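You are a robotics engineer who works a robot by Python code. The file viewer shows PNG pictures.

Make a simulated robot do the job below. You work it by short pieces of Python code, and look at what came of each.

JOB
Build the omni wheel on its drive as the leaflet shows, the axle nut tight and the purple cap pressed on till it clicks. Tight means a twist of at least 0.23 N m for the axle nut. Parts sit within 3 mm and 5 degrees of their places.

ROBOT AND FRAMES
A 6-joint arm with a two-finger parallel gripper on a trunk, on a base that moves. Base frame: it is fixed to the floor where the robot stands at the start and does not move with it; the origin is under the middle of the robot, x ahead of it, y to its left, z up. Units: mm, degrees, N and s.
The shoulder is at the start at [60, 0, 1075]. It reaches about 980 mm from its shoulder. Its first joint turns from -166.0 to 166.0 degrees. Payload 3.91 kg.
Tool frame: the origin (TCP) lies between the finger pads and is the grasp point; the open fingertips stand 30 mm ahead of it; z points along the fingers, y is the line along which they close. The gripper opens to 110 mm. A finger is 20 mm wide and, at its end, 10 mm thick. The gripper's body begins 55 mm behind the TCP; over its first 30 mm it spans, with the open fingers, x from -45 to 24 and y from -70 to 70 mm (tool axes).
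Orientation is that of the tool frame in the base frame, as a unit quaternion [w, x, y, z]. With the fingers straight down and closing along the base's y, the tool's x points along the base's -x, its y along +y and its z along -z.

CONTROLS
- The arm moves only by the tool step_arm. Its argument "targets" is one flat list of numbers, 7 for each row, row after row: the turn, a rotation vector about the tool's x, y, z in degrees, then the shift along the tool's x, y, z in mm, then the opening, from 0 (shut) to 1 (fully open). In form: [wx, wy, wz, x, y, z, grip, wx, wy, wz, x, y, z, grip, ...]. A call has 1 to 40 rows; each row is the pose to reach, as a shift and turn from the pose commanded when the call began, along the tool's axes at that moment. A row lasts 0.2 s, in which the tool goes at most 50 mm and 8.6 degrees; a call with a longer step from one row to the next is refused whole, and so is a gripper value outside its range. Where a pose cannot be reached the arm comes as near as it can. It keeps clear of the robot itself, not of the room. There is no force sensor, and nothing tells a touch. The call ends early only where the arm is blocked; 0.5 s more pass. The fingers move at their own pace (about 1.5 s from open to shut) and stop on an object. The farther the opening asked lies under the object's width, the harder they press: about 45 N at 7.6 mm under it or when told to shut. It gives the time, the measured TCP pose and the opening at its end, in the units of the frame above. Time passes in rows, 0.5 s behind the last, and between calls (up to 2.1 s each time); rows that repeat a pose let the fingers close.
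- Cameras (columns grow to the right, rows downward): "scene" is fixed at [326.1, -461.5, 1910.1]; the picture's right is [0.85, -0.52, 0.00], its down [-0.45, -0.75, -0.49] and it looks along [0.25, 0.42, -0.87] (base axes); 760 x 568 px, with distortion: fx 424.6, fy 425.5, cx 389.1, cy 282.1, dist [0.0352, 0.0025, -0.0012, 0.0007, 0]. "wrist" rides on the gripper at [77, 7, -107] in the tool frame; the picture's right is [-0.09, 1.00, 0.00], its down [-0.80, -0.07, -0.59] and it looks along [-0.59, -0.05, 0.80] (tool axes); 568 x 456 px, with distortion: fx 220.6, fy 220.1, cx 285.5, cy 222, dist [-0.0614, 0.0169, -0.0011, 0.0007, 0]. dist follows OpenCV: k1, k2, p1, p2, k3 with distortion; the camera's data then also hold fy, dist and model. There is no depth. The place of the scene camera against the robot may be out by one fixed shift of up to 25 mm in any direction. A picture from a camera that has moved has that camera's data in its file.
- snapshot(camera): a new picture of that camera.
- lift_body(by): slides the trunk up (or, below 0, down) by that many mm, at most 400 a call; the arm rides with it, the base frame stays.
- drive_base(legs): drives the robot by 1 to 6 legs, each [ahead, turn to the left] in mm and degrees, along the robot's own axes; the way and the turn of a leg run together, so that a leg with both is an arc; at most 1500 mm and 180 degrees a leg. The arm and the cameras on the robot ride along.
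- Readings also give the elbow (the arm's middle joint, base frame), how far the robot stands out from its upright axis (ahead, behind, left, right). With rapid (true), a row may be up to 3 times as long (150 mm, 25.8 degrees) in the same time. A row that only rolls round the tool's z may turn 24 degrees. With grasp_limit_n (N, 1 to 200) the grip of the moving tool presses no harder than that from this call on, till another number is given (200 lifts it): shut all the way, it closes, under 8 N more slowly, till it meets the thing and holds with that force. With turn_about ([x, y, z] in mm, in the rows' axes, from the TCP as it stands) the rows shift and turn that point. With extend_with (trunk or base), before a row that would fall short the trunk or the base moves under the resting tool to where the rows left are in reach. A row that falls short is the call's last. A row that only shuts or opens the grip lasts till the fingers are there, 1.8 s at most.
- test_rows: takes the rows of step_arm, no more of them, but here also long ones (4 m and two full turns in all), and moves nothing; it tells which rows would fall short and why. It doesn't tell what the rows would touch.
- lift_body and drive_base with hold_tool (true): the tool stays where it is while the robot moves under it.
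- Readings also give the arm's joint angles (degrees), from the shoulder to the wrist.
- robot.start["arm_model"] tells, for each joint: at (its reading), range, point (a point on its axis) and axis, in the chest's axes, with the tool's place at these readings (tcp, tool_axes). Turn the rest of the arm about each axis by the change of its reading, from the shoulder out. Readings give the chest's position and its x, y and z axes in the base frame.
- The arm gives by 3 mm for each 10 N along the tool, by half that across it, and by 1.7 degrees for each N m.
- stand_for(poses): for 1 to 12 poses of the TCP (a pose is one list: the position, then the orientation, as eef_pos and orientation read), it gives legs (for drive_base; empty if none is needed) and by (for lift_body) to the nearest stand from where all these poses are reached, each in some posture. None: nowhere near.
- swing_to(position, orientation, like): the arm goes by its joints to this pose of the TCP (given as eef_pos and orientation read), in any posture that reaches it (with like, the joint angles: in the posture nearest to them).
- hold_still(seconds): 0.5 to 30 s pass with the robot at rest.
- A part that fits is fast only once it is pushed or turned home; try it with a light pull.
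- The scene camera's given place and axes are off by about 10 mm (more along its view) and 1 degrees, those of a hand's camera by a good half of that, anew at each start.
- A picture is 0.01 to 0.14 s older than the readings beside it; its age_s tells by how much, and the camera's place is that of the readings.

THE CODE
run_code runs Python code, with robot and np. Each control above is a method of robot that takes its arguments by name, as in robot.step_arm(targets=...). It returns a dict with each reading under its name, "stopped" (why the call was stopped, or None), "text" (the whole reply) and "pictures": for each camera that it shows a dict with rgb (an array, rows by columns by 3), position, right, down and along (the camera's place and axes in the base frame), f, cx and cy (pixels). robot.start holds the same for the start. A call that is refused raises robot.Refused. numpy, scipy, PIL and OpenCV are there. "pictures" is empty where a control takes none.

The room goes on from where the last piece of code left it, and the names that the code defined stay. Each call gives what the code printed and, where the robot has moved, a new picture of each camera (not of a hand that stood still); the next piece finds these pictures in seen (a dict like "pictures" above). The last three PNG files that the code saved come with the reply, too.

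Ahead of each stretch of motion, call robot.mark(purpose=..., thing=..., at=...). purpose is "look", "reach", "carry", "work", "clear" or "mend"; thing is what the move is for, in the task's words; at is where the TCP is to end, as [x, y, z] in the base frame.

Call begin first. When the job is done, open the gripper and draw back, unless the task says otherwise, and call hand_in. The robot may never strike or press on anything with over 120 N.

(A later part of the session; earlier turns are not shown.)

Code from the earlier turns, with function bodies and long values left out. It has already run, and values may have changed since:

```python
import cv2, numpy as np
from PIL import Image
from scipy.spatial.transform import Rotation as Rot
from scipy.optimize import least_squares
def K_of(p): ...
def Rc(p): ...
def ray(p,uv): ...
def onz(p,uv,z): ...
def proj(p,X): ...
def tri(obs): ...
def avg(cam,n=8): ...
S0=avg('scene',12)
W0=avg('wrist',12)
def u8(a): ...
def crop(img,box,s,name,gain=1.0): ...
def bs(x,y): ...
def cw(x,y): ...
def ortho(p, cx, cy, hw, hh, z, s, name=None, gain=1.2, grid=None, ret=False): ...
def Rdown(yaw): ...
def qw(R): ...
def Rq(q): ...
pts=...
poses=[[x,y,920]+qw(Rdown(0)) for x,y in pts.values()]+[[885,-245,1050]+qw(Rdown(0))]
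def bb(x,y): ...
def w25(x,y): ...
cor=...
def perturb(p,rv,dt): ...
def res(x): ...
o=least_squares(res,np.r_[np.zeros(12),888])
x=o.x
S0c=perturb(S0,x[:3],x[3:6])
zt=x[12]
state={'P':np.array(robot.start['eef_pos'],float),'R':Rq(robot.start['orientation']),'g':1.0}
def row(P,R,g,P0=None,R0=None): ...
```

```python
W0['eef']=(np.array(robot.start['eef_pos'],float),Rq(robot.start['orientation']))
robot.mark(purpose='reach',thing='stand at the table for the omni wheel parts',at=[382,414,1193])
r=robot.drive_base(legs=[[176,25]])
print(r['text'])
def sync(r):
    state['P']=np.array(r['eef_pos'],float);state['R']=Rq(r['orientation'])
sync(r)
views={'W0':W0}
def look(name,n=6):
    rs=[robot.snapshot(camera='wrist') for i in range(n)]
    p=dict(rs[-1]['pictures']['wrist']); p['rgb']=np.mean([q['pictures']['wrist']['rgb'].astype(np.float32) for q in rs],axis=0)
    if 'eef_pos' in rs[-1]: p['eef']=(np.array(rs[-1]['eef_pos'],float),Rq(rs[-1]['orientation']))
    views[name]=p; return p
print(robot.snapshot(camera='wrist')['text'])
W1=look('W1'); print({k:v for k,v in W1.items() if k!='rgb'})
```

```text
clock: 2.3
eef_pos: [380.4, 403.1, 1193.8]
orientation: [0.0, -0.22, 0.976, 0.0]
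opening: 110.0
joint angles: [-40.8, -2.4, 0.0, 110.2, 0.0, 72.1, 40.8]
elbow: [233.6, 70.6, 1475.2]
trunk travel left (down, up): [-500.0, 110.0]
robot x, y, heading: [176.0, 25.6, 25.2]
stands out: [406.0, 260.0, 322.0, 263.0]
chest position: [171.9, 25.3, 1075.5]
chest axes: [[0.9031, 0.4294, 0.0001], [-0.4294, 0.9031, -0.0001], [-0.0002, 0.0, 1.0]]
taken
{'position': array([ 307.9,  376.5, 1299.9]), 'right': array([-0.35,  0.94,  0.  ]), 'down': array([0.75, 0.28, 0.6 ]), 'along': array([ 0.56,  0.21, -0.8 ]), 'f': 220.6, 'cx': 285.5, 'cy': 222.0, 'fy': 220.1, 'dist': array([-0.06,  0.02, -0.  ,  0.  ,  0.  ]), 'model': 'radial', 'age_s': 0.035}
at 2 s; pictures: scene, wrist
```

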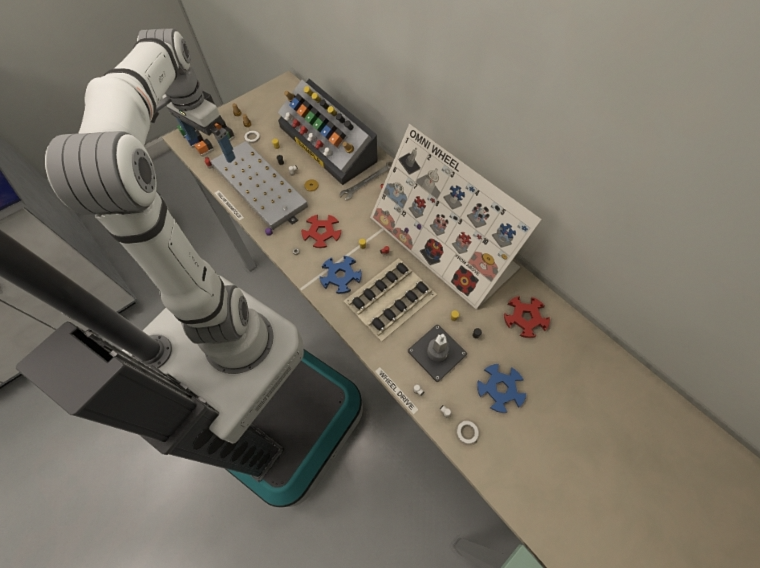

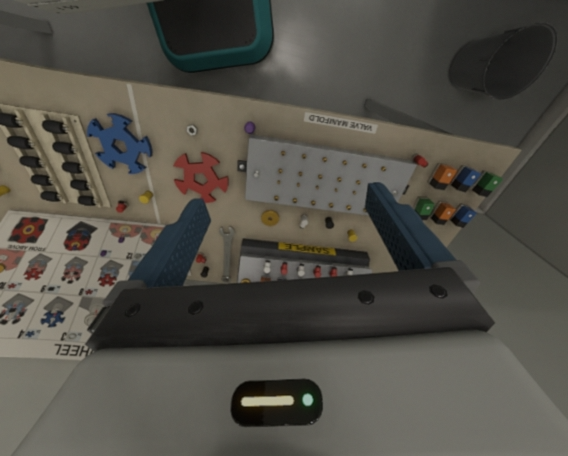

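```python
S1=avg('scene',12)
def tile(items,name,gain=1.2):
    ims=[]
    for img,c,h,s in items:
        M=np.array([[1/s,0,c[0]-h+0.5/s],[0,1/s,c[1]-h+0.5/s]])
        n=int(2*h*s)
        ims.append(cv2.warpAffine(img.astype(np.float32),M,(n,n),flags=cv2.INTER_CUBIC|cv2.WARP_INVERSE_MAP))
    Hh=max(i.shape[0] for i in ims)
    ims=[np.pad(i,((0,Hh-i.shape[0]),(0,4),(0,0))) for i in ims]
    Image.fromarray(u8(np.hstack(ims)*gain)).save(name)
tile([(S1['rgb'],(467.5,431.5),18,10),(S1['rgb'],(252,136),12,15),(W0['rgb'],(53,242),18,10),(W0['rgb'],(507,182),18,10)],'a.png',1.1)
crop(W1['rgb'],(0,70,300,370),5,'b.png',1.3)
def b5(x,y): return np.array([(x+.5)/5-.5,70+(y+.5)/5-.5])
```

```text
at 2 s; pictures: a.png, b.png
```

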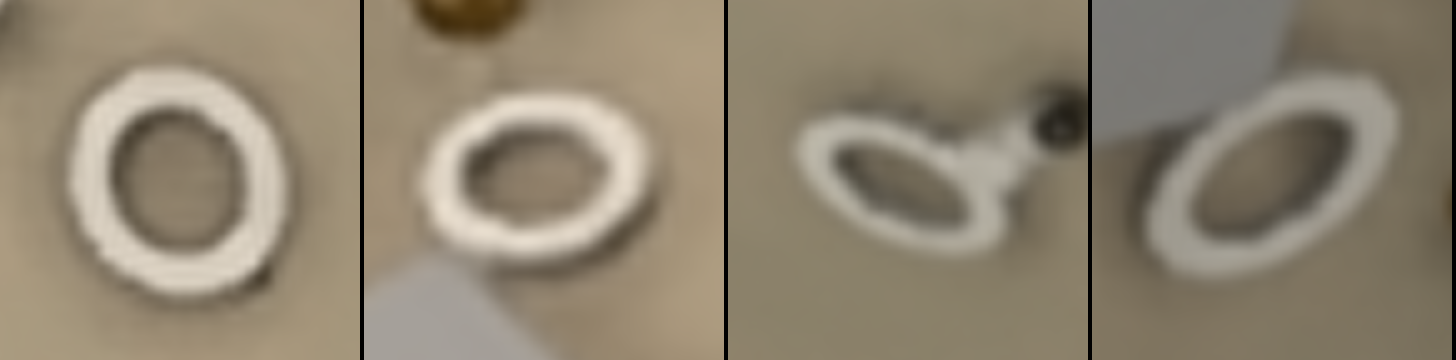

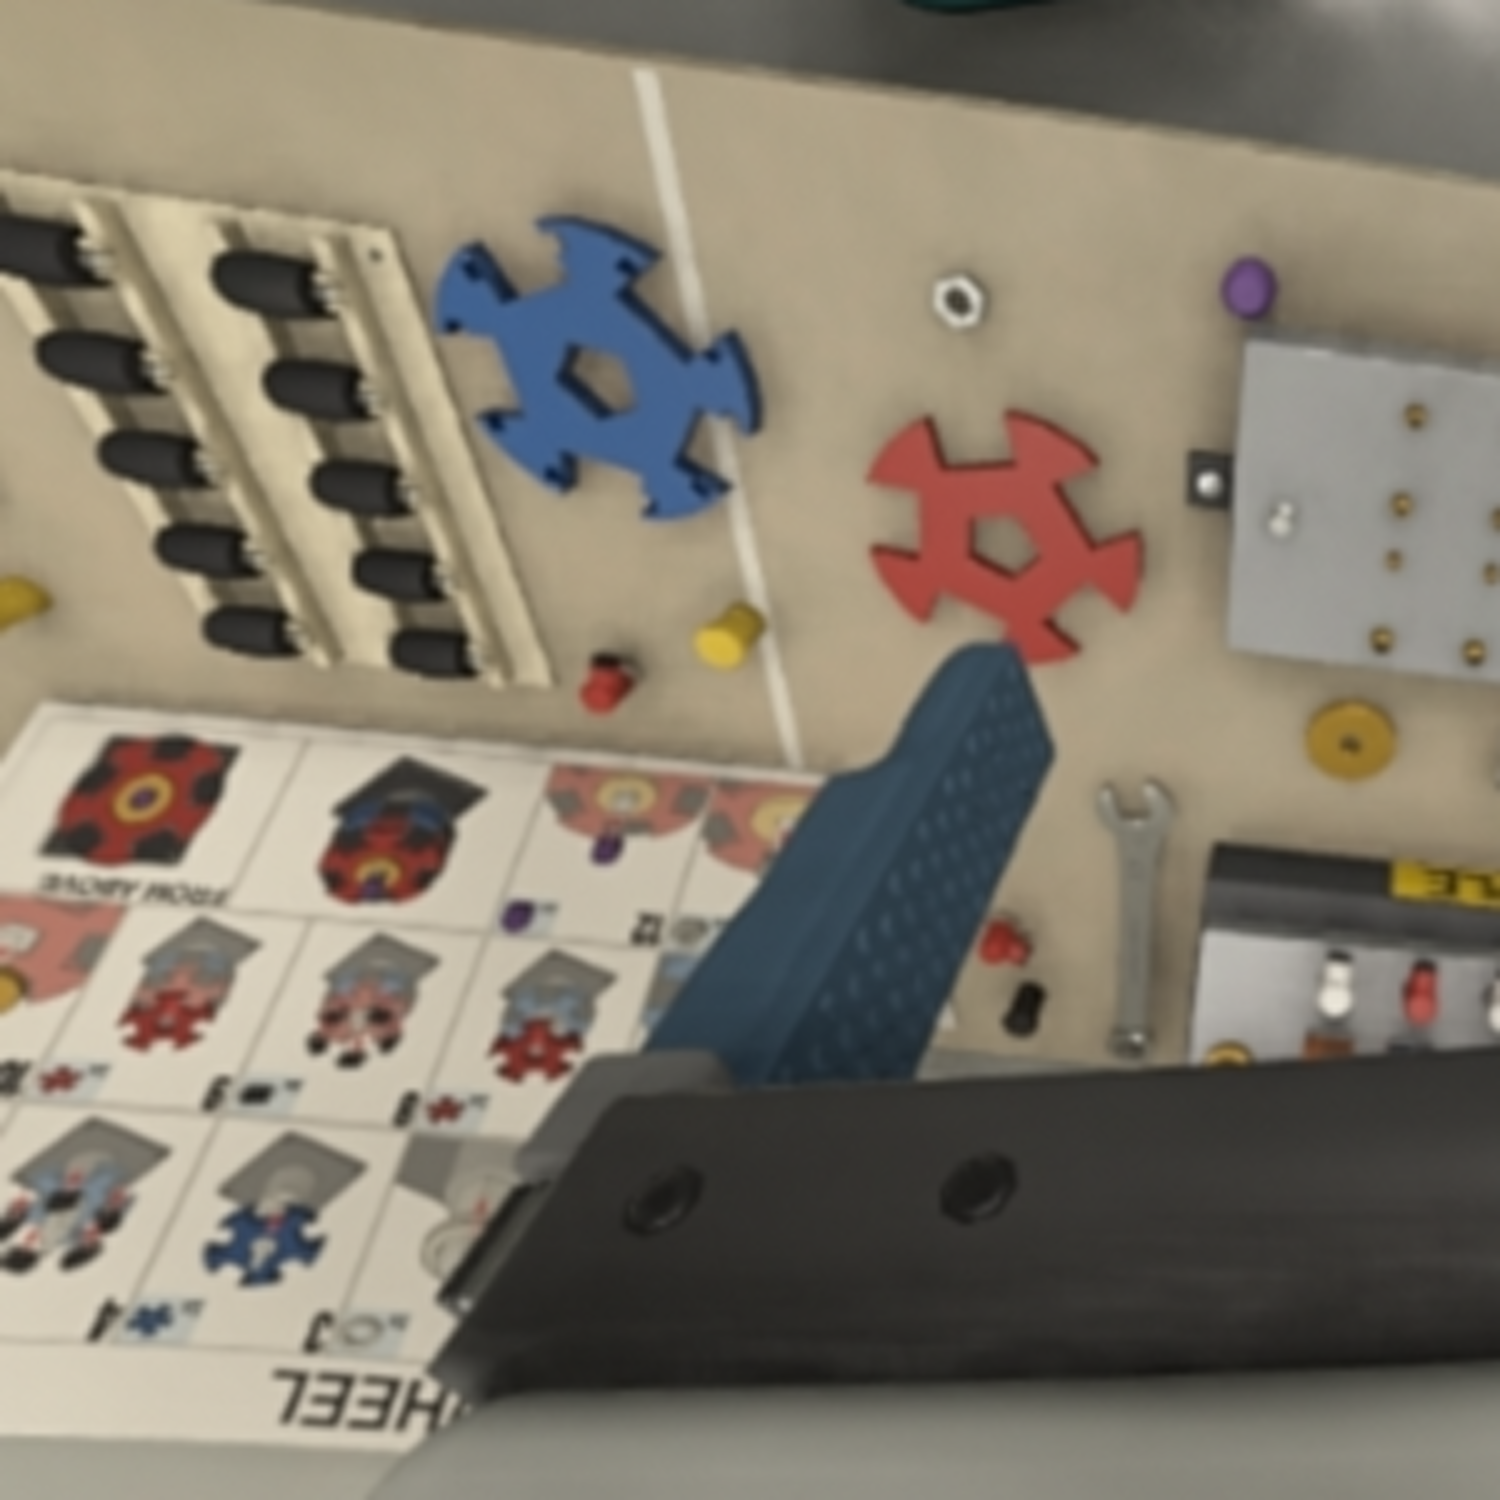

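```python
for n,a,b in [('nut',cw(936,218),b5(958,300)),('cap',cw(1112,135),b5(1249,288)),('red cover',cw(995,345),b5(1005,543)),('blue seat',cw(748,343),b5(597,381)),('line end',cw(734,170),b5(645,70)),('screw',cw(1114,263),b5(1208,483)),('yellow',cw(848,468),b5(720,648))]:
    print(n,tri([(W0,a),(W1,b)]))
from scipy.spatial.transform import Slerp
log=[]
def yaw_of(R):
    x=-R.apply([1,0,0]); return np.degrees(np.arctan2(x[1],x[0]))
def path_rows(wps,v=45,w=8,ease=True,hold=0):
    """wps: list of (P,yaw or R,g[,vmax]); smooth polyline, sampled to rows"""
    P0,R0,g0=state['P'],state['R'],state['g']; segs=[]
    a=(P0,R0,g0)
    for wp in wps:
        P=np.asarray(wp[0],float);R=wp[1] if isinstance(wp[1],Rot) else Rdown(wp[1]);g=a[2] if wp[2] is None else wp[2]
        vv=wp[3] if len(wp)>3 else v
        d=np.linalg.norm(P-a[0]);ang=np.degrees((a[1].inv()*R).magnitude())
        segs.append((a,(P,R,g),max(d/vv,ang/w,1e-3)));a=(P,R,g)
    rows=[]
    for k,(A,B,T) in enumerate(segs):
        n=int(np.ceil(T-1e-6)) if T>1e-2 else 1
        for i in range(1,n+1):
            t=i/n
            rv=(A[1].inv()*B[1]).as_rotvec()
            rows.append((A[0]+(B[0]-A[0])*t,A[1]*Rot.from_rotvec(rv*t),A[2]+(B[2]-A[2])*t))
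    rows+= [rows[-1]]*hold
    return rows
def run_rows(rows,**kw):
    r=None
    for i in range(0,len(rows),40):
        ch=rows[i:i+40]
        t=sum([row(*c) for c in ch],[])
        r=robot.step_arm(targets=t,**kw)
        state['P'],state['R'],state['g']=np.array(ch[-1][0]),ch[-1][1],ch[-1][2]
        state['r']=r
        Pm=np.array(r['eef_pos']);Rm=Rq(r['orientation'])
        log.append((state['P'].copy(),state['R'],Pm,Rm,r['opening']))
        print('cmd',state['P'],'yaw %.2f'%yaw_of(state['R']),'meas-cmd',Pm-state['P'],'rot',np.degrees((Rm*state['R'].inv()).as_rotvec()),'open',r['opening'],'j',r['joint angles'],'stop',r['stopped'])
        if r['stopped']: print(r['text']); break
    return r
def go(wps,v=45,w=8,hold=0,**kw): return run_rows(path_rows(wps,v,w,hold=hold),**kw)
def test(wps):
    return robot.test_rows(targets=sum([row(np.asarray(p[0],float),p[1] if isinstance(p[1],Rot) else Rdown(p[1]),1) for p in wps],[]))['text']
def look(name,n=6):
    rs=[robot.snapshot(camera='wrist') for i in range(n)]
    p=dict(rs[-1]['pictures']['wrist']); p['rgb']=np.mean([q['pictures']['wrist']['rgb'].astype(np.float32) for q in rs],axis=0)
    p['cmd']=(state['P'].copy(),state['R']); p['g']=state['g']
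    if 'r' in state: p['eef']=(np.array(state['r']['eef_pos'],float),Rq(state['r']['orientation']))
    views[name]=p; return p
W1['eef']=(state['P'].copy(),state['R'])
for p in (W0,W1):
    P,R=p['eef']; print(R.inv().apply(p['position']-P), np.round(R.inv().as_matrix()@Rc(p),4).tolist())
print(test([((540,60,1080),10),((620,-200,1060),5),((590,-410,960),0)]))
```

```text
nut (array([464.05, 246.35, 867.97]), [array([-0.1,  0.8]), array([ 0.4, -0.8])])
cap (array([422.65, 349.01, 868.09]), [array([-0.2,  1. ]), array([ 0.5, -0.9])])
red cover (array([558.31, 277.85, 868.25]), [array([-0.1,  1. ]), array([ 0.5, -1. ])])
blue seat (array([539.68, 115.36, 873.16]), [array([-0.1,  1.3]), array([ 0.7, -1.3])])
line end (array([424.27, 131.86, 864.53]), [array([-0.1,  0.6]), array([ 0.3, -0.6])])
screw (array([501.7 , 353.42, 871.02]), [array([-0.2,  0.8]), array([ 0.4, -0.7])])
yellow (array([643.84, 167.28, 884.86]), [array([-0.1,  0.9]), array([ 0.5, -0.9])])
[  77.5    8.9 -106.3] [[-0.0879, -0.801, -0.5922], [0.9961, -0.0713, -0.0515], [-0.001, -0.5944, 0.8041]]
[  76.9     7.08 -106.1 ] [[-0.0869, -0.8006, -0.5929], [0.9962, -0.0705, -0.0509], [-0.001, -0.5951, 0.8037]]
every row is in reach
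at 2 s; pictures: scene, wrist
```

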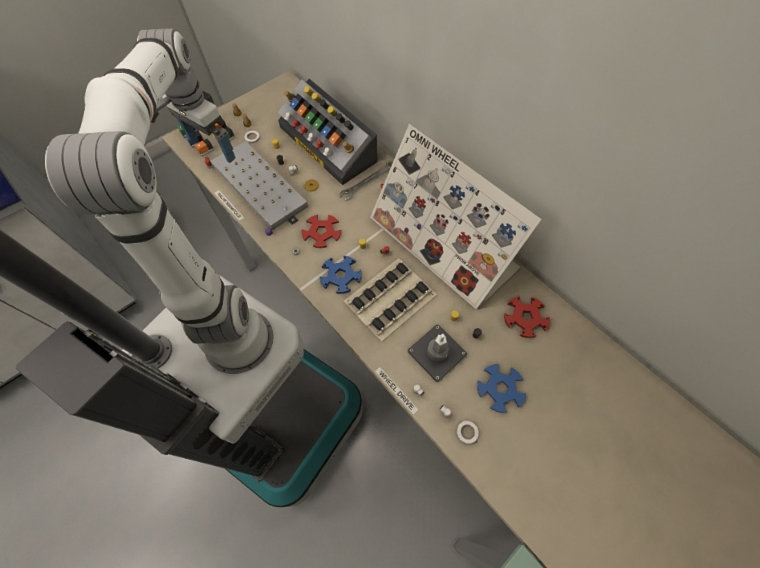

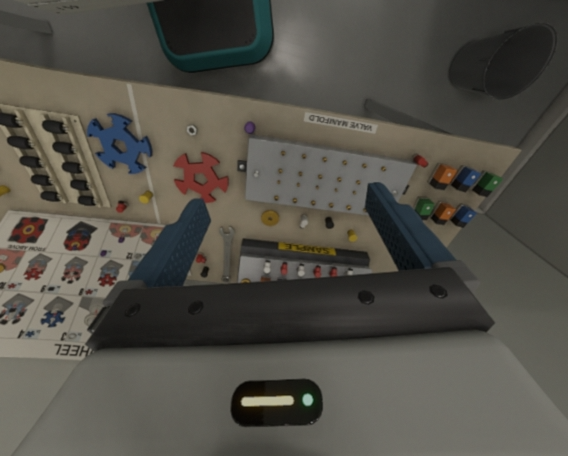

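```python
robot.mark(purpose='reach',thing='first white spacer ring',at=[593,-412,895])
go([((570,50,1030),10,1.0)])
W2=look('W2')
crop(W2['rgb'],(0,0,568,350),2.7,'a.png',1.3)
go([((625,-215,1025),2,1.0)])
W3=look('W3')
crop(W3['rgb'],(0,0,568,350),2.7,'b.png',1.3)
```

```text
cmd [ 570.   50. 1030.] yaw 10.00 meas-cmd [ 1.9  0.1 -0.8] rot [ 0.01 -0.11 -0.02] open 110.0 j [25.6, 2.9, 0.0, 132.5, 0.1, 44.4, -10.2] stop None
cmd [ 625. -215. 1025.] yaw 2.00 meas-cmd [ 0.5 -1.7  0.2] rot [0.23 0.12 0.41] open 110.0 j [59.2, 20.1, 0.0, 109.6, 0.1, 50.5, -36.2] stop None
at 7 s; pictures: scene, wrist, a.png, b.png
```

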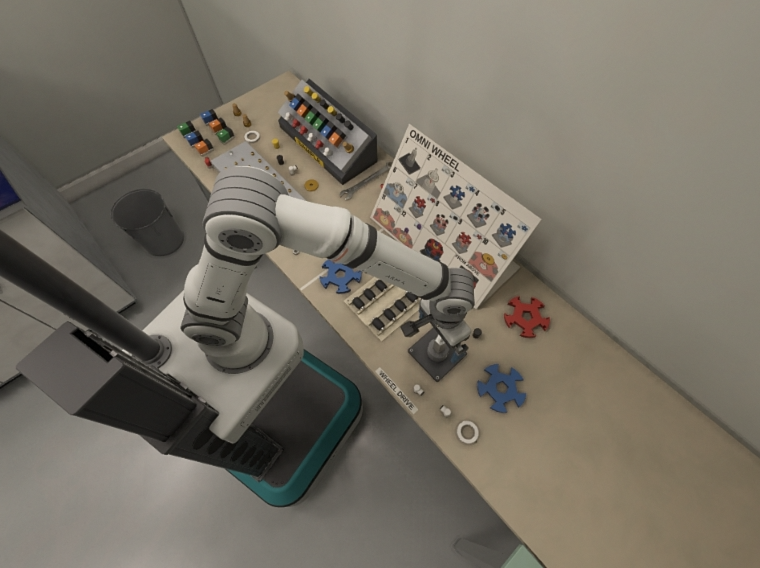

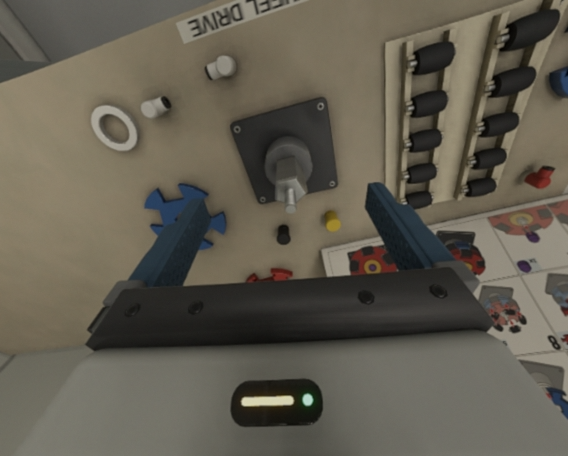

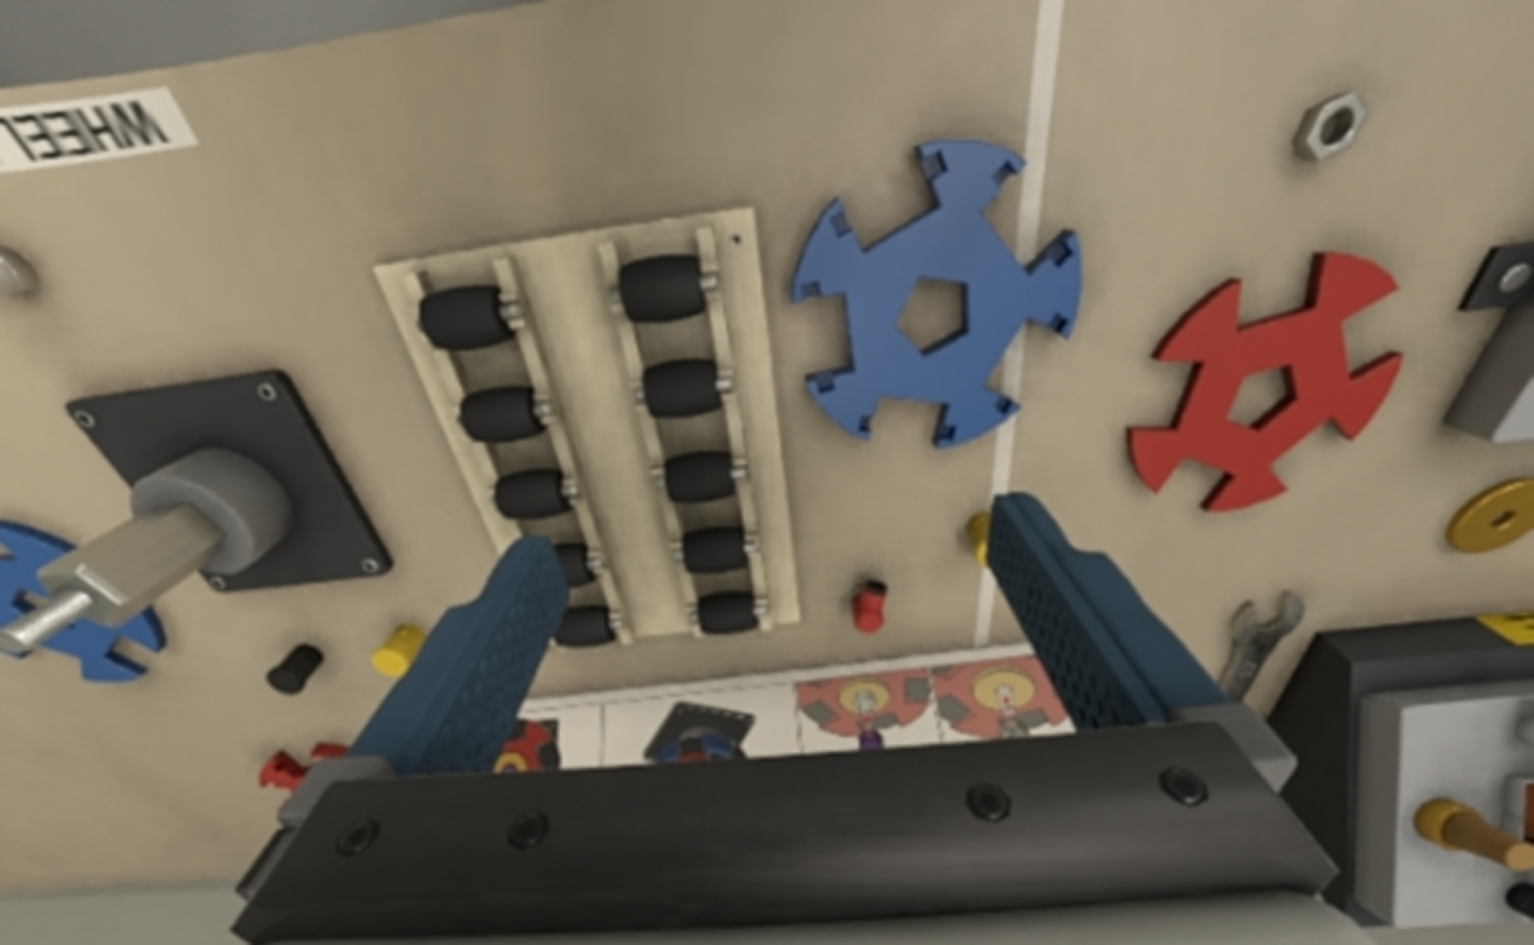

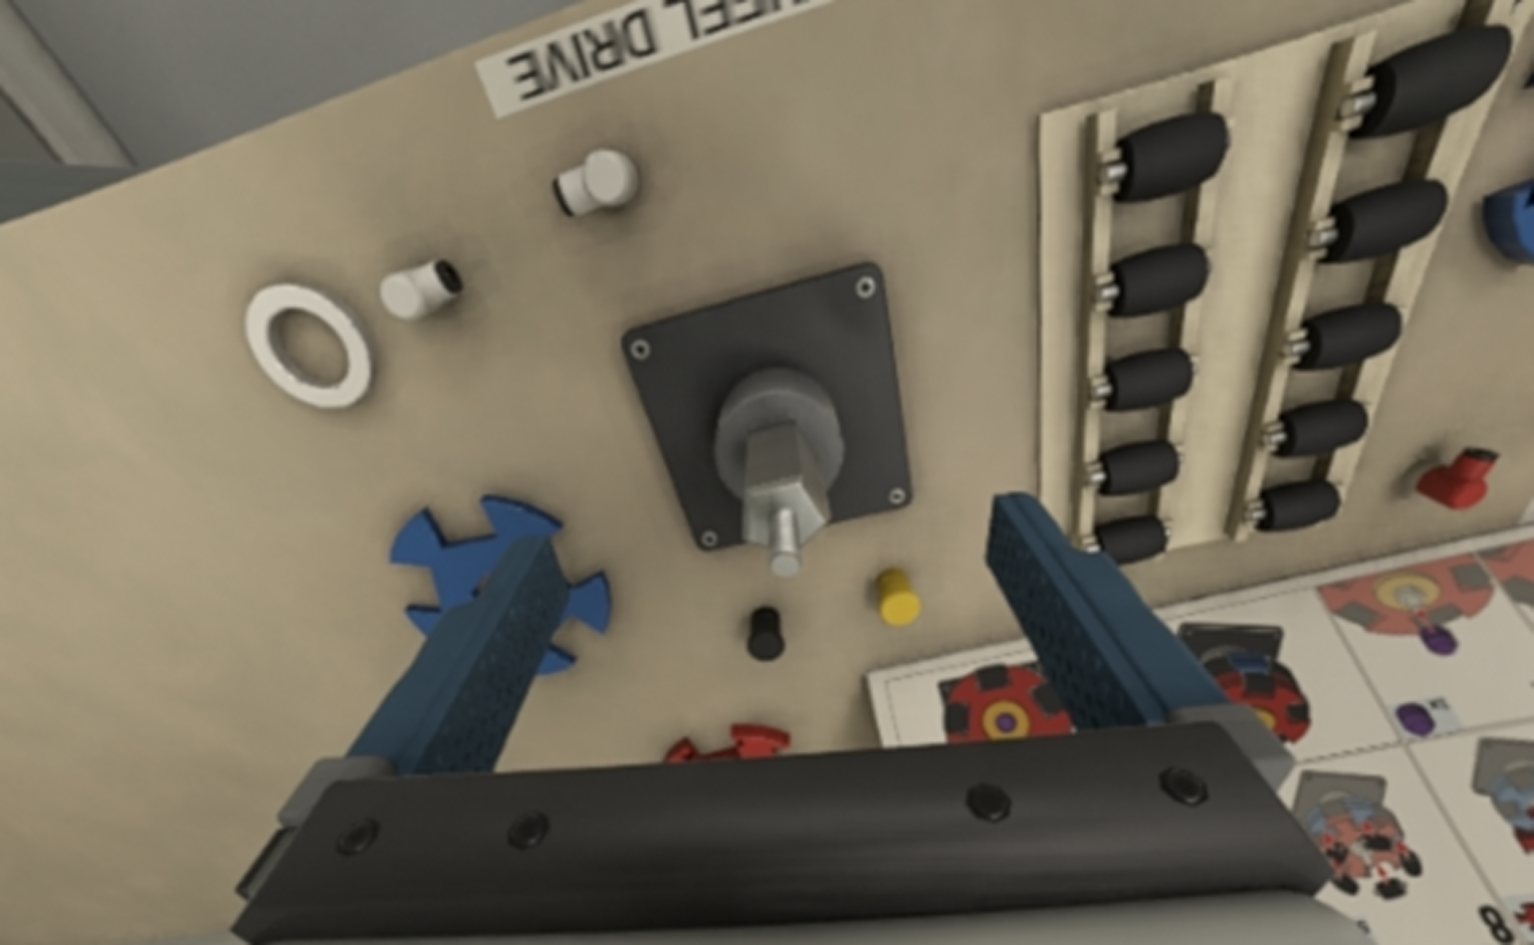

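```python
def c27(x,y): return np.array([(x+.5)/2.7-.5,(y+.5)/2.7-.5])
for n,a,b in [('scr1',c27(85,419),c27(640,349)),('scr2',c27(267,392),c27(866,287)),('scr3',c27(370,566),c27(897,496)),('scr4',c27(217,583),c27(709,539)),('stud',c27(10,642),c27(785,565)),('trayc',c27(374,268),c27(1040,115))]:
    print(n,tri([(W2,a),(W3,b)]))
rc=onz(W3,c27(308,346),868);print(rc)
go([((rc[0],rc[1],960),-20,0.62)],hold=1)
W4=look('W4')
crop(W4['rgb'],(0,0,568,350),2.7,'a.png',1.3)
```

```text
scr1 (array([ 607.12, -266.87,  876.04]), [array([-0.8, -1.2]), array([0.5, 1.4])])
scr2 (array([ 588.14, -174.67,  875.52]), [array([-0.6, -1.2]), array([0.3, 1.4])])
scr3 (array([ 680.06, -155.82,  875.31]), [array([-0.2, -1.1]), array([0.3, 1.2])])
scr4 (array([ 699.1 , -248.12,  875.77]), [array([-0.2, -0.9]), array([0.2, 1. ])])
stud (array([ 643.83, -210.63,  987.14]), [array([-0.2, -1. ]), array([0.3, 1.2])])
trayc (array([ 535.41, -114.49,  869.14]), [array([-0.7, -1.5]), array([0.1, 1.9])])
[ 596.74 -413.4   868.  ]
cmd [ 596.74 -413.4   960.  ] yaw -20.00 meas-cmd [ 1.06 -0.6  -0.3 ] rot [ 0.15  0.21 -0.04] open 68.4 j [76.7, 38.9, 0.0, 88.9, -0.1, 52.5, -31.2] stop None
at 9 s; pictures: scene, wrist, a.png
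```

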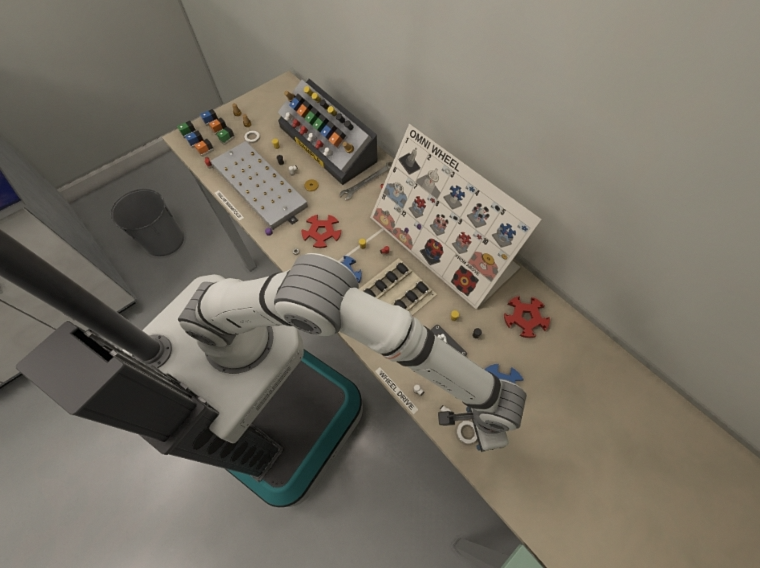

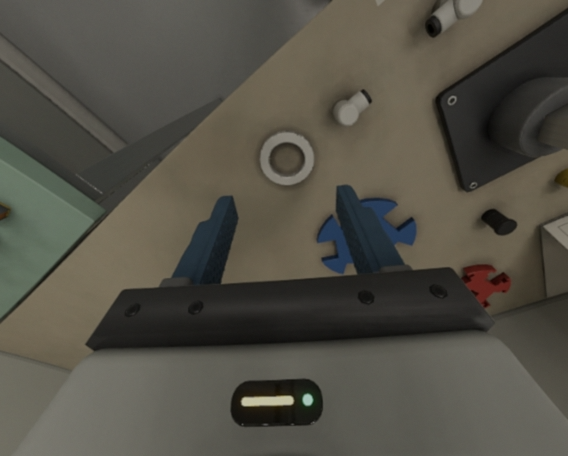

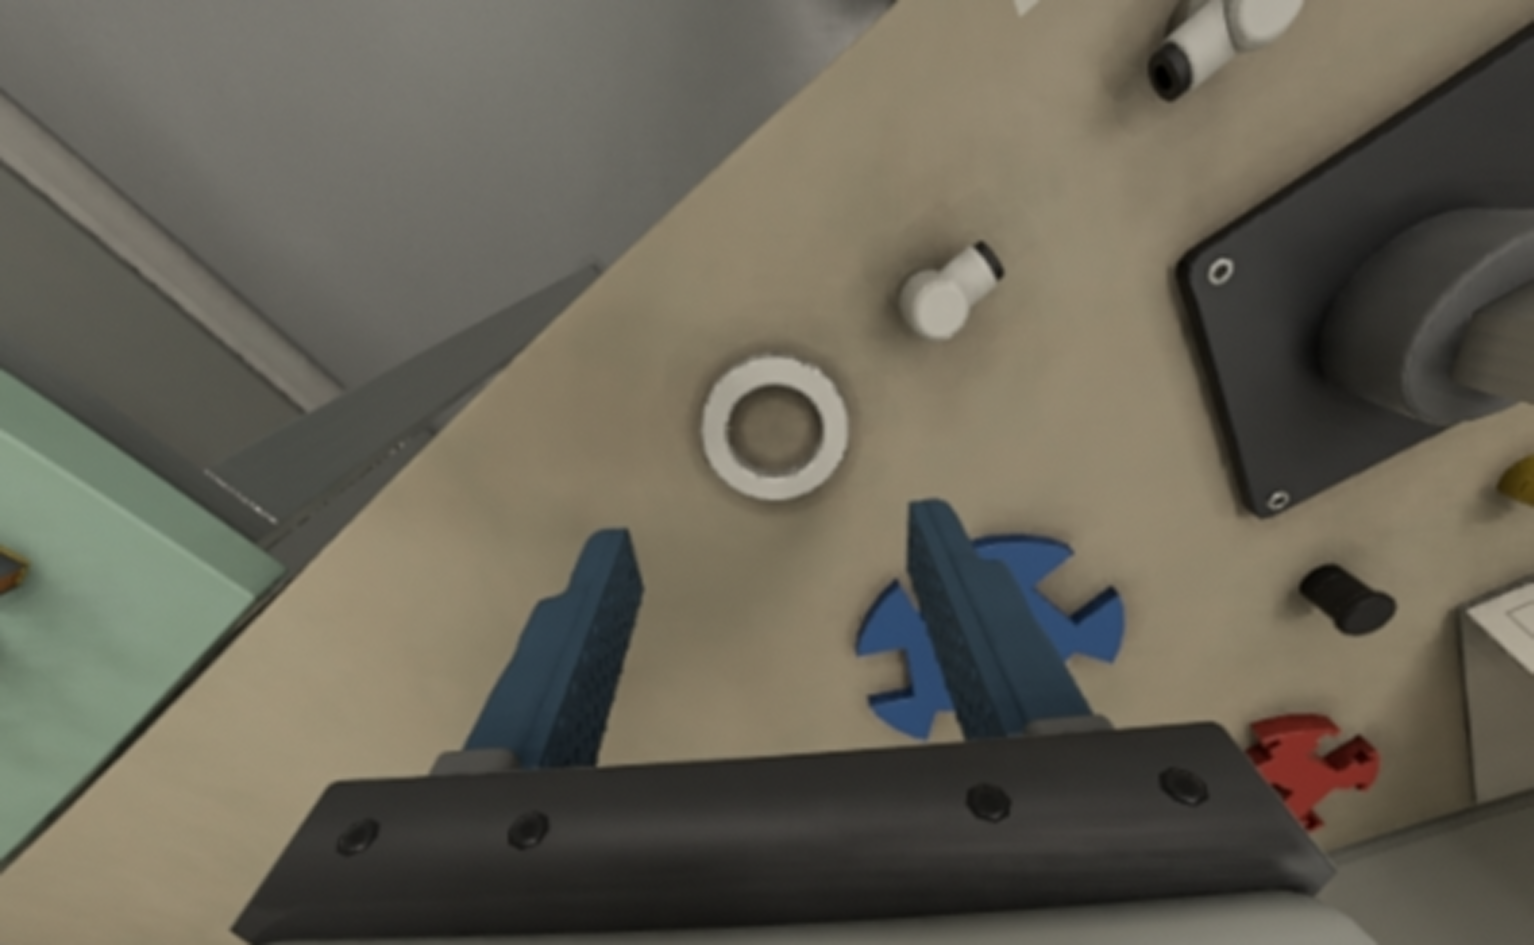

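```python
def zoom(img,c,h,s,gain=1.3,marks=None,gamma=1.0,ticks=True):
    hx,hy=(h,h) if np.isscalar(h) else h
    x0,y0=c[0]-hx,c[1]-hy
    M=np.array([[1/s,0,x0+0.5/s],[0,1/s,y0+0.5/s]])
    im=cv2.warpAffine(img.astype(np.float32),M,(int(2*hx*s),int(2*hy*s)),flags=cv2.INTER_CUBIC|cv2.WARP_INVERSE_MAP)
    im=np.ascontiguousarray(u8(255*np.clip(im*gain/255,0,1)**gamma))
    if ticks:
        st=10 if hx<=80 else 20
        for x in np.arange(np.ceil(x0/st)*st,x0+2*hx,st):
            cc=int((x-x0)*s); cv2.line(im,(cc,0),(cc,8),(0,255,0),1); cv2.putText(im,'%d'%x,(cc-12,20),0,.4,(0,255,0),1)
        for y in np.arange(np.ceil(y0/st)*st,y0+2*hy,st):
            cc=int((y-y0)*s); cv2.line(im,(0,cc),(8,cc),(0,255,0),1); cv2.putText(im,'%d'%y,(10,cc+4),0,.4,(0,255,0),1)
    for m in (marks or []):
        pts_,col=m[0],m[1]
        for q in np.asarray(pts_).reshape(-1,2):
            if np.all(np.isfinite(q)) and abs(q[0])<5e3 and abs(q[1])<5e3:
                cv2.circle(im,(int(((q[0]-x0)*s-.5)*16),int(((q[1]-y0)*s-.5)*16)),(m[2] if len(m)>2 else 1)*16,col,-1,cv2.LINE_AA,4)
    return im
def save(ims,name):
    if not isinstance(ims,list): ims=[ims]
    Hh=max(i.shape[0] for i in ims)
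    Image.fromarray(np.hstack([np.pad(i,((0,Hh-i.shape[0]),(0,4),(0,0))) for i in ims])).save(name)
Tm_t=np.array([77.1,7.4,-106.3]); Tm_R=Rot.from_matrix(W0['eef'][1].inv().as_matrix()@Rc(W0))
for k,p in views.items():
    P,R=p['eef']; print(k,R.inv().apply(p['position']-P), np.degrees((Rot.from_matrix(R.inv().as_matrix()@Rc(p))*Tm_R.inv()).as_rotvec()))
def toolcam(t=None,R=None):
    t=Tm_t if t is None else t; R=Tm_R if R is None else R
    q=dict(W0); q['position']=t; q['right'],q['down'],q['along']=R.as_matrix().T; return q
def fing(g): return np.array([[x,s*(g/2+d),30] for s in (-1,1) for x in (10,-10) for d in (0,10)])
tc=toolcam()
save([zoom(W3['rgb'],(190,225),35,10,2,[(proj(tc,fing(110)),(255,0,0),2)]),zoom(W3['rgb'],(385,210),35,10,2,[(proj(tc,fing(110)),(255,0,0),2)])],'a.png')
save([zoom(W4['rgb'],(222,222),35,10,2,[(proj(tc,fing(68.4)),(255,0,0),2)]),zoom(W4['rgb'],(352,210),35,10,2,[(proj(tc,fing(68.4)),(255,0,0),2)])],'b.png')
save([ortho(W3,640,-250,190,150,868,2,grid=50),ortho(W4,640,-300,190,150,868,2,grid=50)],'c.png')
```

```text
W0 [  77.5    8.9 -106.3] [0. 0. 0.]
W1 [  76.9     7.08 -106.1 ] [ 0.   -0.05 -0.06]
W2 [  78.61    7.87 -107.56] [ 0.02  0.01 -0.02]
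W3 [  77.08    9.77 -107.51] [0.17 0.07 0.  ]
W4 [  76.42    8.2  -107.36] [ 0.05  0.06 -0.1 ]
at 9 s; pictures: a.png, b.png, c.png
```

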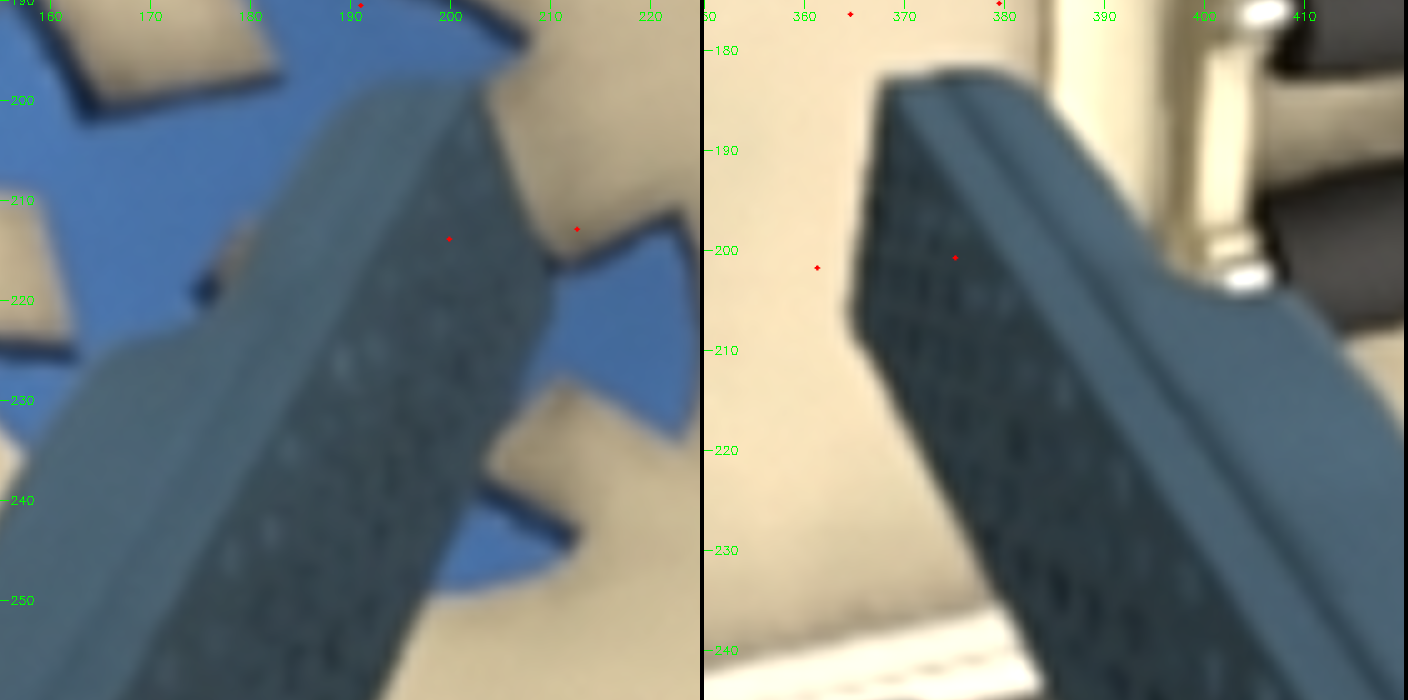

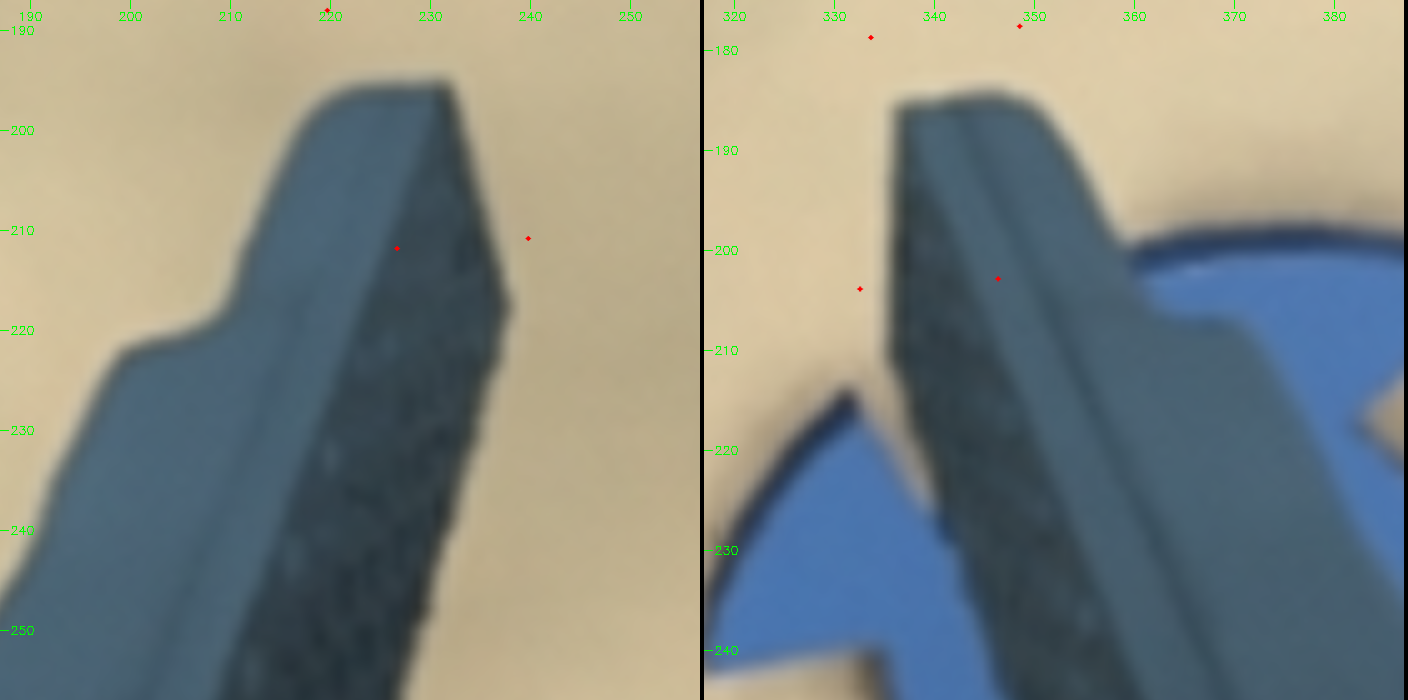

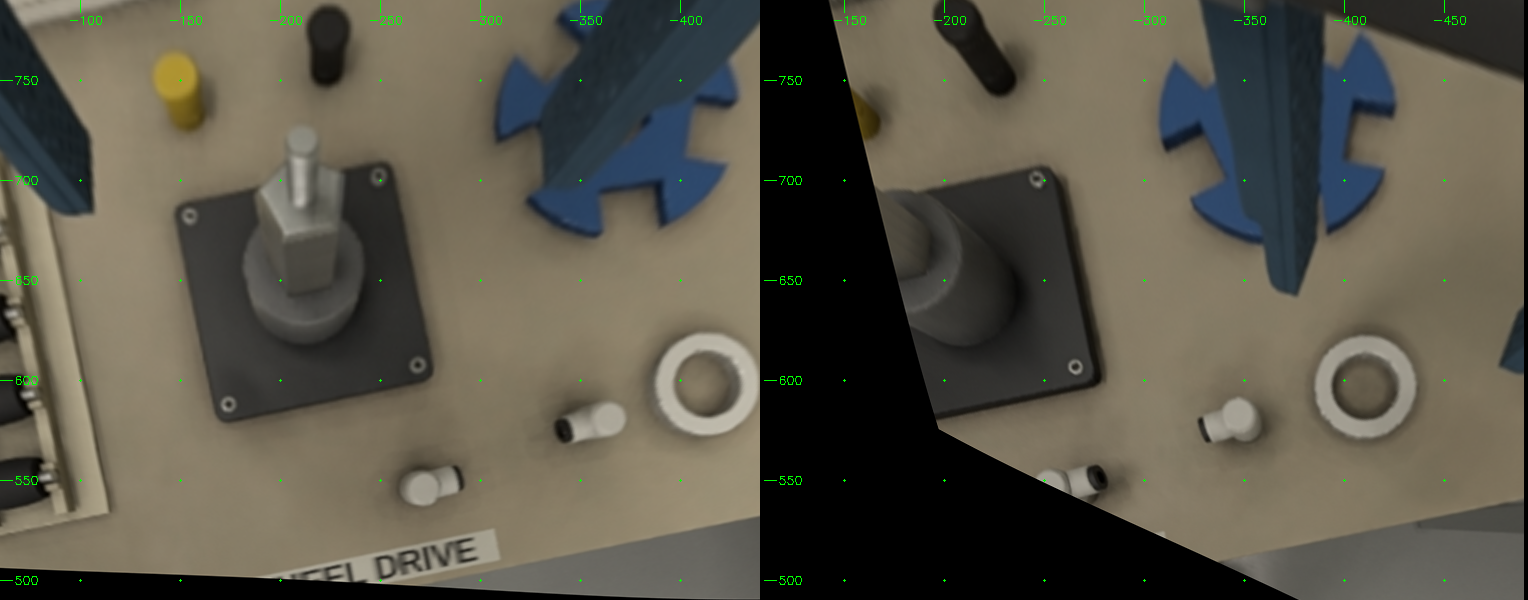

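```python
def patch(p,X,h,s=3.0):
    n=int(round(2*h*s))+1; a=(np.arange(n)-(n-1)/2)/s
    gx,gy=np.meshgrid(a,a,indexing='ij')
    uv=proj(p,np.stack([X[0]+gx,X[1]+gy,np.full(gx.shape,X[2])],-1).reshape(-1,3)).reshape(n,n,2).astype(np.float32)
    im=cv2.remap(p['rgb'].astype(np.float32),uv[...,0],uv[...,1],cv2.INTER_CUBIC,borderMode=cv2.BORDER_REPLICATE)
    return im
def match(pr,Xr,p,X,h,sr=6,s=3.0):
    T=patch(pr,Xr,h,s).mean(2); I=patch(p,X,h+sr,s).mean(2)
    T=cv2.GaussianBlur(T,(0,0),1.0);I=cv2.GaussianBlur(I,(0,0),1.0)
    m=cv2.matchTemplate(I,T,cv2.TM_CCOEFF_NORMED); i,j=np.unravel_index(m.argmax(),m.shape)
    if not(0<i<m.shape[0]-1 and 0<j<m.shape[1]-1): return None,0
    B=m[i-1:i+2,j-1:j+2].astype(float)
    g=np.array([B[2,1]-B[0,1],B[1,2]-B[1,0]])/2
    Hh=np.array([[B[2,1]-2*B[1,1]+B[0,1],(B[2,2]-B[2,0]-B[0,2]+B[0,0])/4],[0,B[1,2]-2*B[1,1]+B[1,0]]]);Hh[1,0]=Hh[0,1]
    try: d=-np.linalg.solve(Hh,g)
    except: return None,0
    if np.abs(d).max()>1.5: return None,0
    off=(np.array([i,j])+d-(m.shape[0]-1)/2)/s
    return proj(p,X+np.r_[off,0]),m[i,j]
feats={}
def addf(name,ref,uv,z,h,vs): feats[name]=dict(ref=ref,uv=np.array(uv,float),X=onz(cam(ref),np.array(uv,float),z),h=h,vs=list(vs),obs={})
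cal={}
def cam(k): return cal.get(k,views[k])
addf('s1','W3',c27(640,349),875,5,['W2','W4']);addf('s2','W3',c27(866,287),875,5,['W2']);addf('s3','W3',c27(897,496),875,5,['W2']);addf('s4','W3',c27(709,539),875,5,['W2','W4'])
addf('ring1','W4',c27(776,427),870,28,['W3'])
addf('el1','W4',c27(940,311),888,9,['W3'])
addf('lab1','W2',c27(60,125),865,14,['W3','W0'])
addf('trc','W2',c27(374,268),869,7,['W3','W0'])
addf('trs','W2',c27(737,239),869,9,['W1'])
addf('bhole','W2',c27(935,314),873,22,['W0','W1'])
addf('rhole','W2',c27(1262,398),870,22,['W0','W1'])
addf('nut','W2',c27(1338,124),872,13,['W0','W1'])
addf('line','W1',b5(645,70),865,15,['W0'])
addf('mscr','W1',b5(1208,483),870,10,['W0','W2'])
addf('wash','W1',b5(1351,742),869,26,['W2'])
addf('yel2','W3',c27(899,604),890,9,['W2'])
addf('blk','W3',c27(766,641),890,9,['W2','W4'])
addf('bc1','W3',c27(607,600),870,12,['W4'])
addf('lab2','W1',[340,123],865,25,['W0'])
addf('studtop','W3',c27(785,565),987,4,['W2'])
man={'labc':{'W3':c27(497,119),'W4':c27(1019,17)},'leafc':{'W3':c27(869,676),'W4':c27(1459,610),'W1':b5(45,705)}}
def rematch(sr=8,only=None,th=0.7):
    for n,f in feats.items():
        f['obs'][f['ref']]=f['uv']
        Xr=onz(cam(f['ref']),f['uv'],f['X'][2])
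        for k in f['vs']:
            if only and k not in only: continue
            uv,c=match(cam(f['ref']),Xr,cam(k),f['X'],f['h'],sr)
            if uv is not None and c>th: f['obs'][k]=uv
            else: f['obs'].pop(k,None); print('no match',n,k,round(float(c),2))
fobs=[(110,-1,1,(203.0,197.6)),(110,-1,-1,(210.5,221)),(110,1,1,(367.5,182.8)),(110,1,-1,(364.3,207.5)),(68.4,-1,1,(232.0,195.0)),(68.4,-1,-1,(238.2,218.3)),(68.4,1,1,(336.2,185.3)),(68.4,1,-1,(335.2,210.5))]
Tm_t0=np.array([77.2,8.0,-106.9]);Tm_R0=Tm_R
def toolpose_cam(p):
    R=Rot.from_matrix(Rc(p))*Tm_R0.inv(); return np.asarray(p['position'])-R.apply(Tm_t0),R
def mkcam(p,P,R,t,Rm):
    q=dict(p);q['position']=P+R.apply(t);q['right'],q['down'],q['along']=(R*Rm).as_matrix().T;q['tool']=(P,R);return q
Xman={}
def BA(sp=0.7,sr_=0.08,verbose=True):
    global Tm_t,Tm_R,fpar
    ks=list(views);pts_=[(n,f['obs'],f['X'],0.3) for n,f in feats.items() if len(f['obs'])>1]
    for n,ob in man.items():
        if n not in Xman: Xman[n]=tri([(cam(k),uv) for k,uv in ob.items()])[0]
        pts_.append((n,ob,Xman[n],0.7))
    base={}
    for k in ks:
        P,R=toolpose_cam(views[k]); base[k]=((P+views[k]['eef'][0])/2,R)
    byv={k:[(i,ob[k],s) for i,(n,ob,X,s) in enumerate(pts_) if k in ob] for k in ks}
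    nv=len(ks)
    def unpack(x):
        t=Tm_t0+x[:3];Rm=Rot.from_rotvec(np.radians(x[3:6]))*Tm_R0
        cs={k:mkcam(views[k],base[k][0]+x[9+6*i:12+6*i],Rot.from_rotvec(np.radians(x[12+6*i:15+6*i]))*base[k][1],t,Rm) for i,k in enumerate(ks)}
        return t,Rm,cs,x[9+6*nv:].reshape(-1,3)
    def res(x,info=False):
        t,Rm,cs,X=unpack(x);r=[];inf=[]
        for k in ks:
            if not byv[k]: continue
            ii=[b[0] for b in byv[k]];e=proj(cs[k],X[ii])-np.array([b[1] for b in byv[k]])
            r.append((e/np.array([b[2] for b in byv[k]])[:,None]).ravel()); inf+=[(k,pts_[i][0],ee) for i,ee in zip(ii,e)]
        F=np.array([[sx*(10+x[6]),sy*(g/2+x[7]),30+x[8]] for g,sy,sx,uv in fobs])
        e=proj(toolcam(t,Rm),F)-np.array([f[3] for f in fobs]);r.append(e.ravel()/0.5)
        if info: return inf,e
        d=x[9:9+6*nv].reshape(-1,6)
        return np.concatenate(r+[x[:3]/5,x[3:6]/0.6,x[6:9]/[1,.5,.3],(d[:,:3]/sp).ravel(),(d[:,3:]/sr_).ravel()])
    x0=np.r_[np.zeros(9+6*nv),np.array([p[2] for p in pts_]).ravel()]
    o=least_squares(res,x0,loss='soft_l1',f_scale=2.0);x=o.x
    Tm_t,Tm_R,cs,X=unpack(x);cal.update(cs);fpar=x[6:9]
    for (n,_,_,_),Xi in zip(pts_,X):
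        if n in feats: feats[n]['X']=Xi.copy()
        else: Xman[n]=Xi.copy()
    if verbose:
        C=np.linalg.pinv(o.jac.T@o.jac)
        print('mount',Tm_t,x[3:6],'finger',x[6:9],'sd',np.sqrt(np.diag(C))[:9],'cost',o.cost)
        for i,k in enumerate(ks): print(k,x[9+6*i:15+6*i],'| vs cmd',(cs[k]['tool'][0]-views[k]['cmd'][0]) if 'cmd' in views[k] else '', 'vs eef',cs[k]['tool'][0]-views[k]['eef'][0],'vs cam',cs[k]['tool'][0]-toolpose_cam(views[k])[0])
        inf,e=res(x,True);print('finger res',e.ravel())
        print('big',[(k,n,ee.round(1).tolist()) for k,n,ee in inf if np.abs(ee).max()>0.5])
rematch(10);BA(verbose=False);rematch(4);BA()
for n,f in feats.items(): print(n,f['X'],list(f['obs']))
print(Xman)
```

```text
no match s4 W2 0.62
no match lab1 W3 0.4
no match lab1 W0 0.63
no match bhole W0 0.27
no match bhole W1 0.0
no match rhole W0 0.56
no match rhole W1 0.35
no match nut W0 0.57
no match nut W1 0.56
no match yel2 W2 0.55
no match blk W2 0.0
no match blk W4 0.66
no match studtop W2 0.0
no match s4 W2 0.61
no match lab1 W3 0.39
no match lab1 W0 0.0
no match bhole W0 0.0
no match bhole W1 0.0
no match rhole W0 0.0
no match rhole W1 0.0
no match nut W0 0.56
no match nut W1 0.55
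no match yel2 W2 0.0
no match blk W2 0.0
no match blk W4 0.0
no match studtop W2 0.56
mount [  79.32    7.53 -100.41] [-0.31  0.01  0.62] finger [-0.19  0.62 -0.02] sd [0.93 0.34 1.23 0.11 0.23 0.09 0.17 0.41 0.3 ] cost 13.470523646119691
W0 [ 0.28  0.02  0.06  0.   -0.02  0.01] | vs cmd  vs eef [ 0.13  0.47 -0.24] vs cam [ 0.43 -0.43  0.36]
W1 [-0.26  0.08 -0.06  0.05  0.03 -0.03] | vs cmd  vs eef [ 0.1  -0.22 -0.43] vs cam [-0.62  0.38  0.3 ]
W2 [-0.21 -0.11  0.02 -0.05  0.01  0.01] | vs cmd [ 1.   -0.21 -0.46] vs eef [-0.9  -0.31  0.34] vs cam [ 0.49  0.09 -0.3 ]
W3 [ 0.1  -0.15  0.05 -0.02 -0.02 -0.03] | vs cmd [ 0.57 -1.12  0.52] vs eef [0.07 0.58 0.32] vs cam [ 0.13 -0.87 -0.23]
W4 [ 0.09  0.16 -0.06  0.02  0.01  0.03] | vs cmd [ 1.51 -0.45 -0.17] vs eef [0.45 0.15 0.13] vs cam [-0.27  0.16 -0.25]
finger res [-0.56  0.18  0.39 -0.21  0.14 -0.11  0.08  0.19  0.03 -0.06  0.3   0.12 -0.24  0.14 -0.2  -0.31]
big [('W1', 'leafc', [0.5, -0.2]), ('W3', 'bc1', [-0.1, 0.8]), ('W3', 'leafc', [-0.8, -0.9]), ('W4', 'bc1', [-0.0, -0.5]), ('W4', 'leafc', [0.4, 0.7])]
s1 [ 603.45 -268.15  867.26] ['W3', 'W2', 'W4']
s2 [ 585.42 -175.28  867.41] ['W3', 'W2']
s3 [ 678.07 -157.37  866.58] ['W3', 'W2']
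s4 [ 695.82 -250.22  867.16] ['W3', 'W4']
ring1 [ 590.78 -407.69  867.26] ['W4', 'W3']
el1 [ 574.2  -350.86  886.32] ['W4', 'W3']
lab1 [ 499.15 -218.72  865.  ] ['W2']
trc [ 533.28 -113.65  862.4 ] ['W2', 'W3', 'W0']
trs [514.65  33.   860.92] ['W2', 'W1']
bhole [535.79 115.41 873.  ] ['W2']
rhole [555.39 275.76 870.  ] ['W2']
nut [458.85 245.31 872.  ] ['W2']
line [419.46 130.59 855.  ] ['W1', 'W0']
mscr [499.37 352.28 864.51] ['W1', 'W0', 'W2']
wash [609.28 447.53 858.61] ['W1', 'W2']
yel2 [ 731.97 -153.65  890.  ] ['W3']
blk [ 753.34 -222.64  890.  ] ['W3']
bc1 [ 735.36 -312.37  862.4 ] ['W3', 'W4']
lab2 [357.19 505.4  858.21] ['W1', 'W0']
studtop [ 642.77 -210.8   987.  ] ['W3']
{'labc': array([ 522.84, -307.63,  858.29]), 'leafc': array([ 799.77, -166.61,  861.12])}
at 9 s; pictures: none, as the robot has not moved
```

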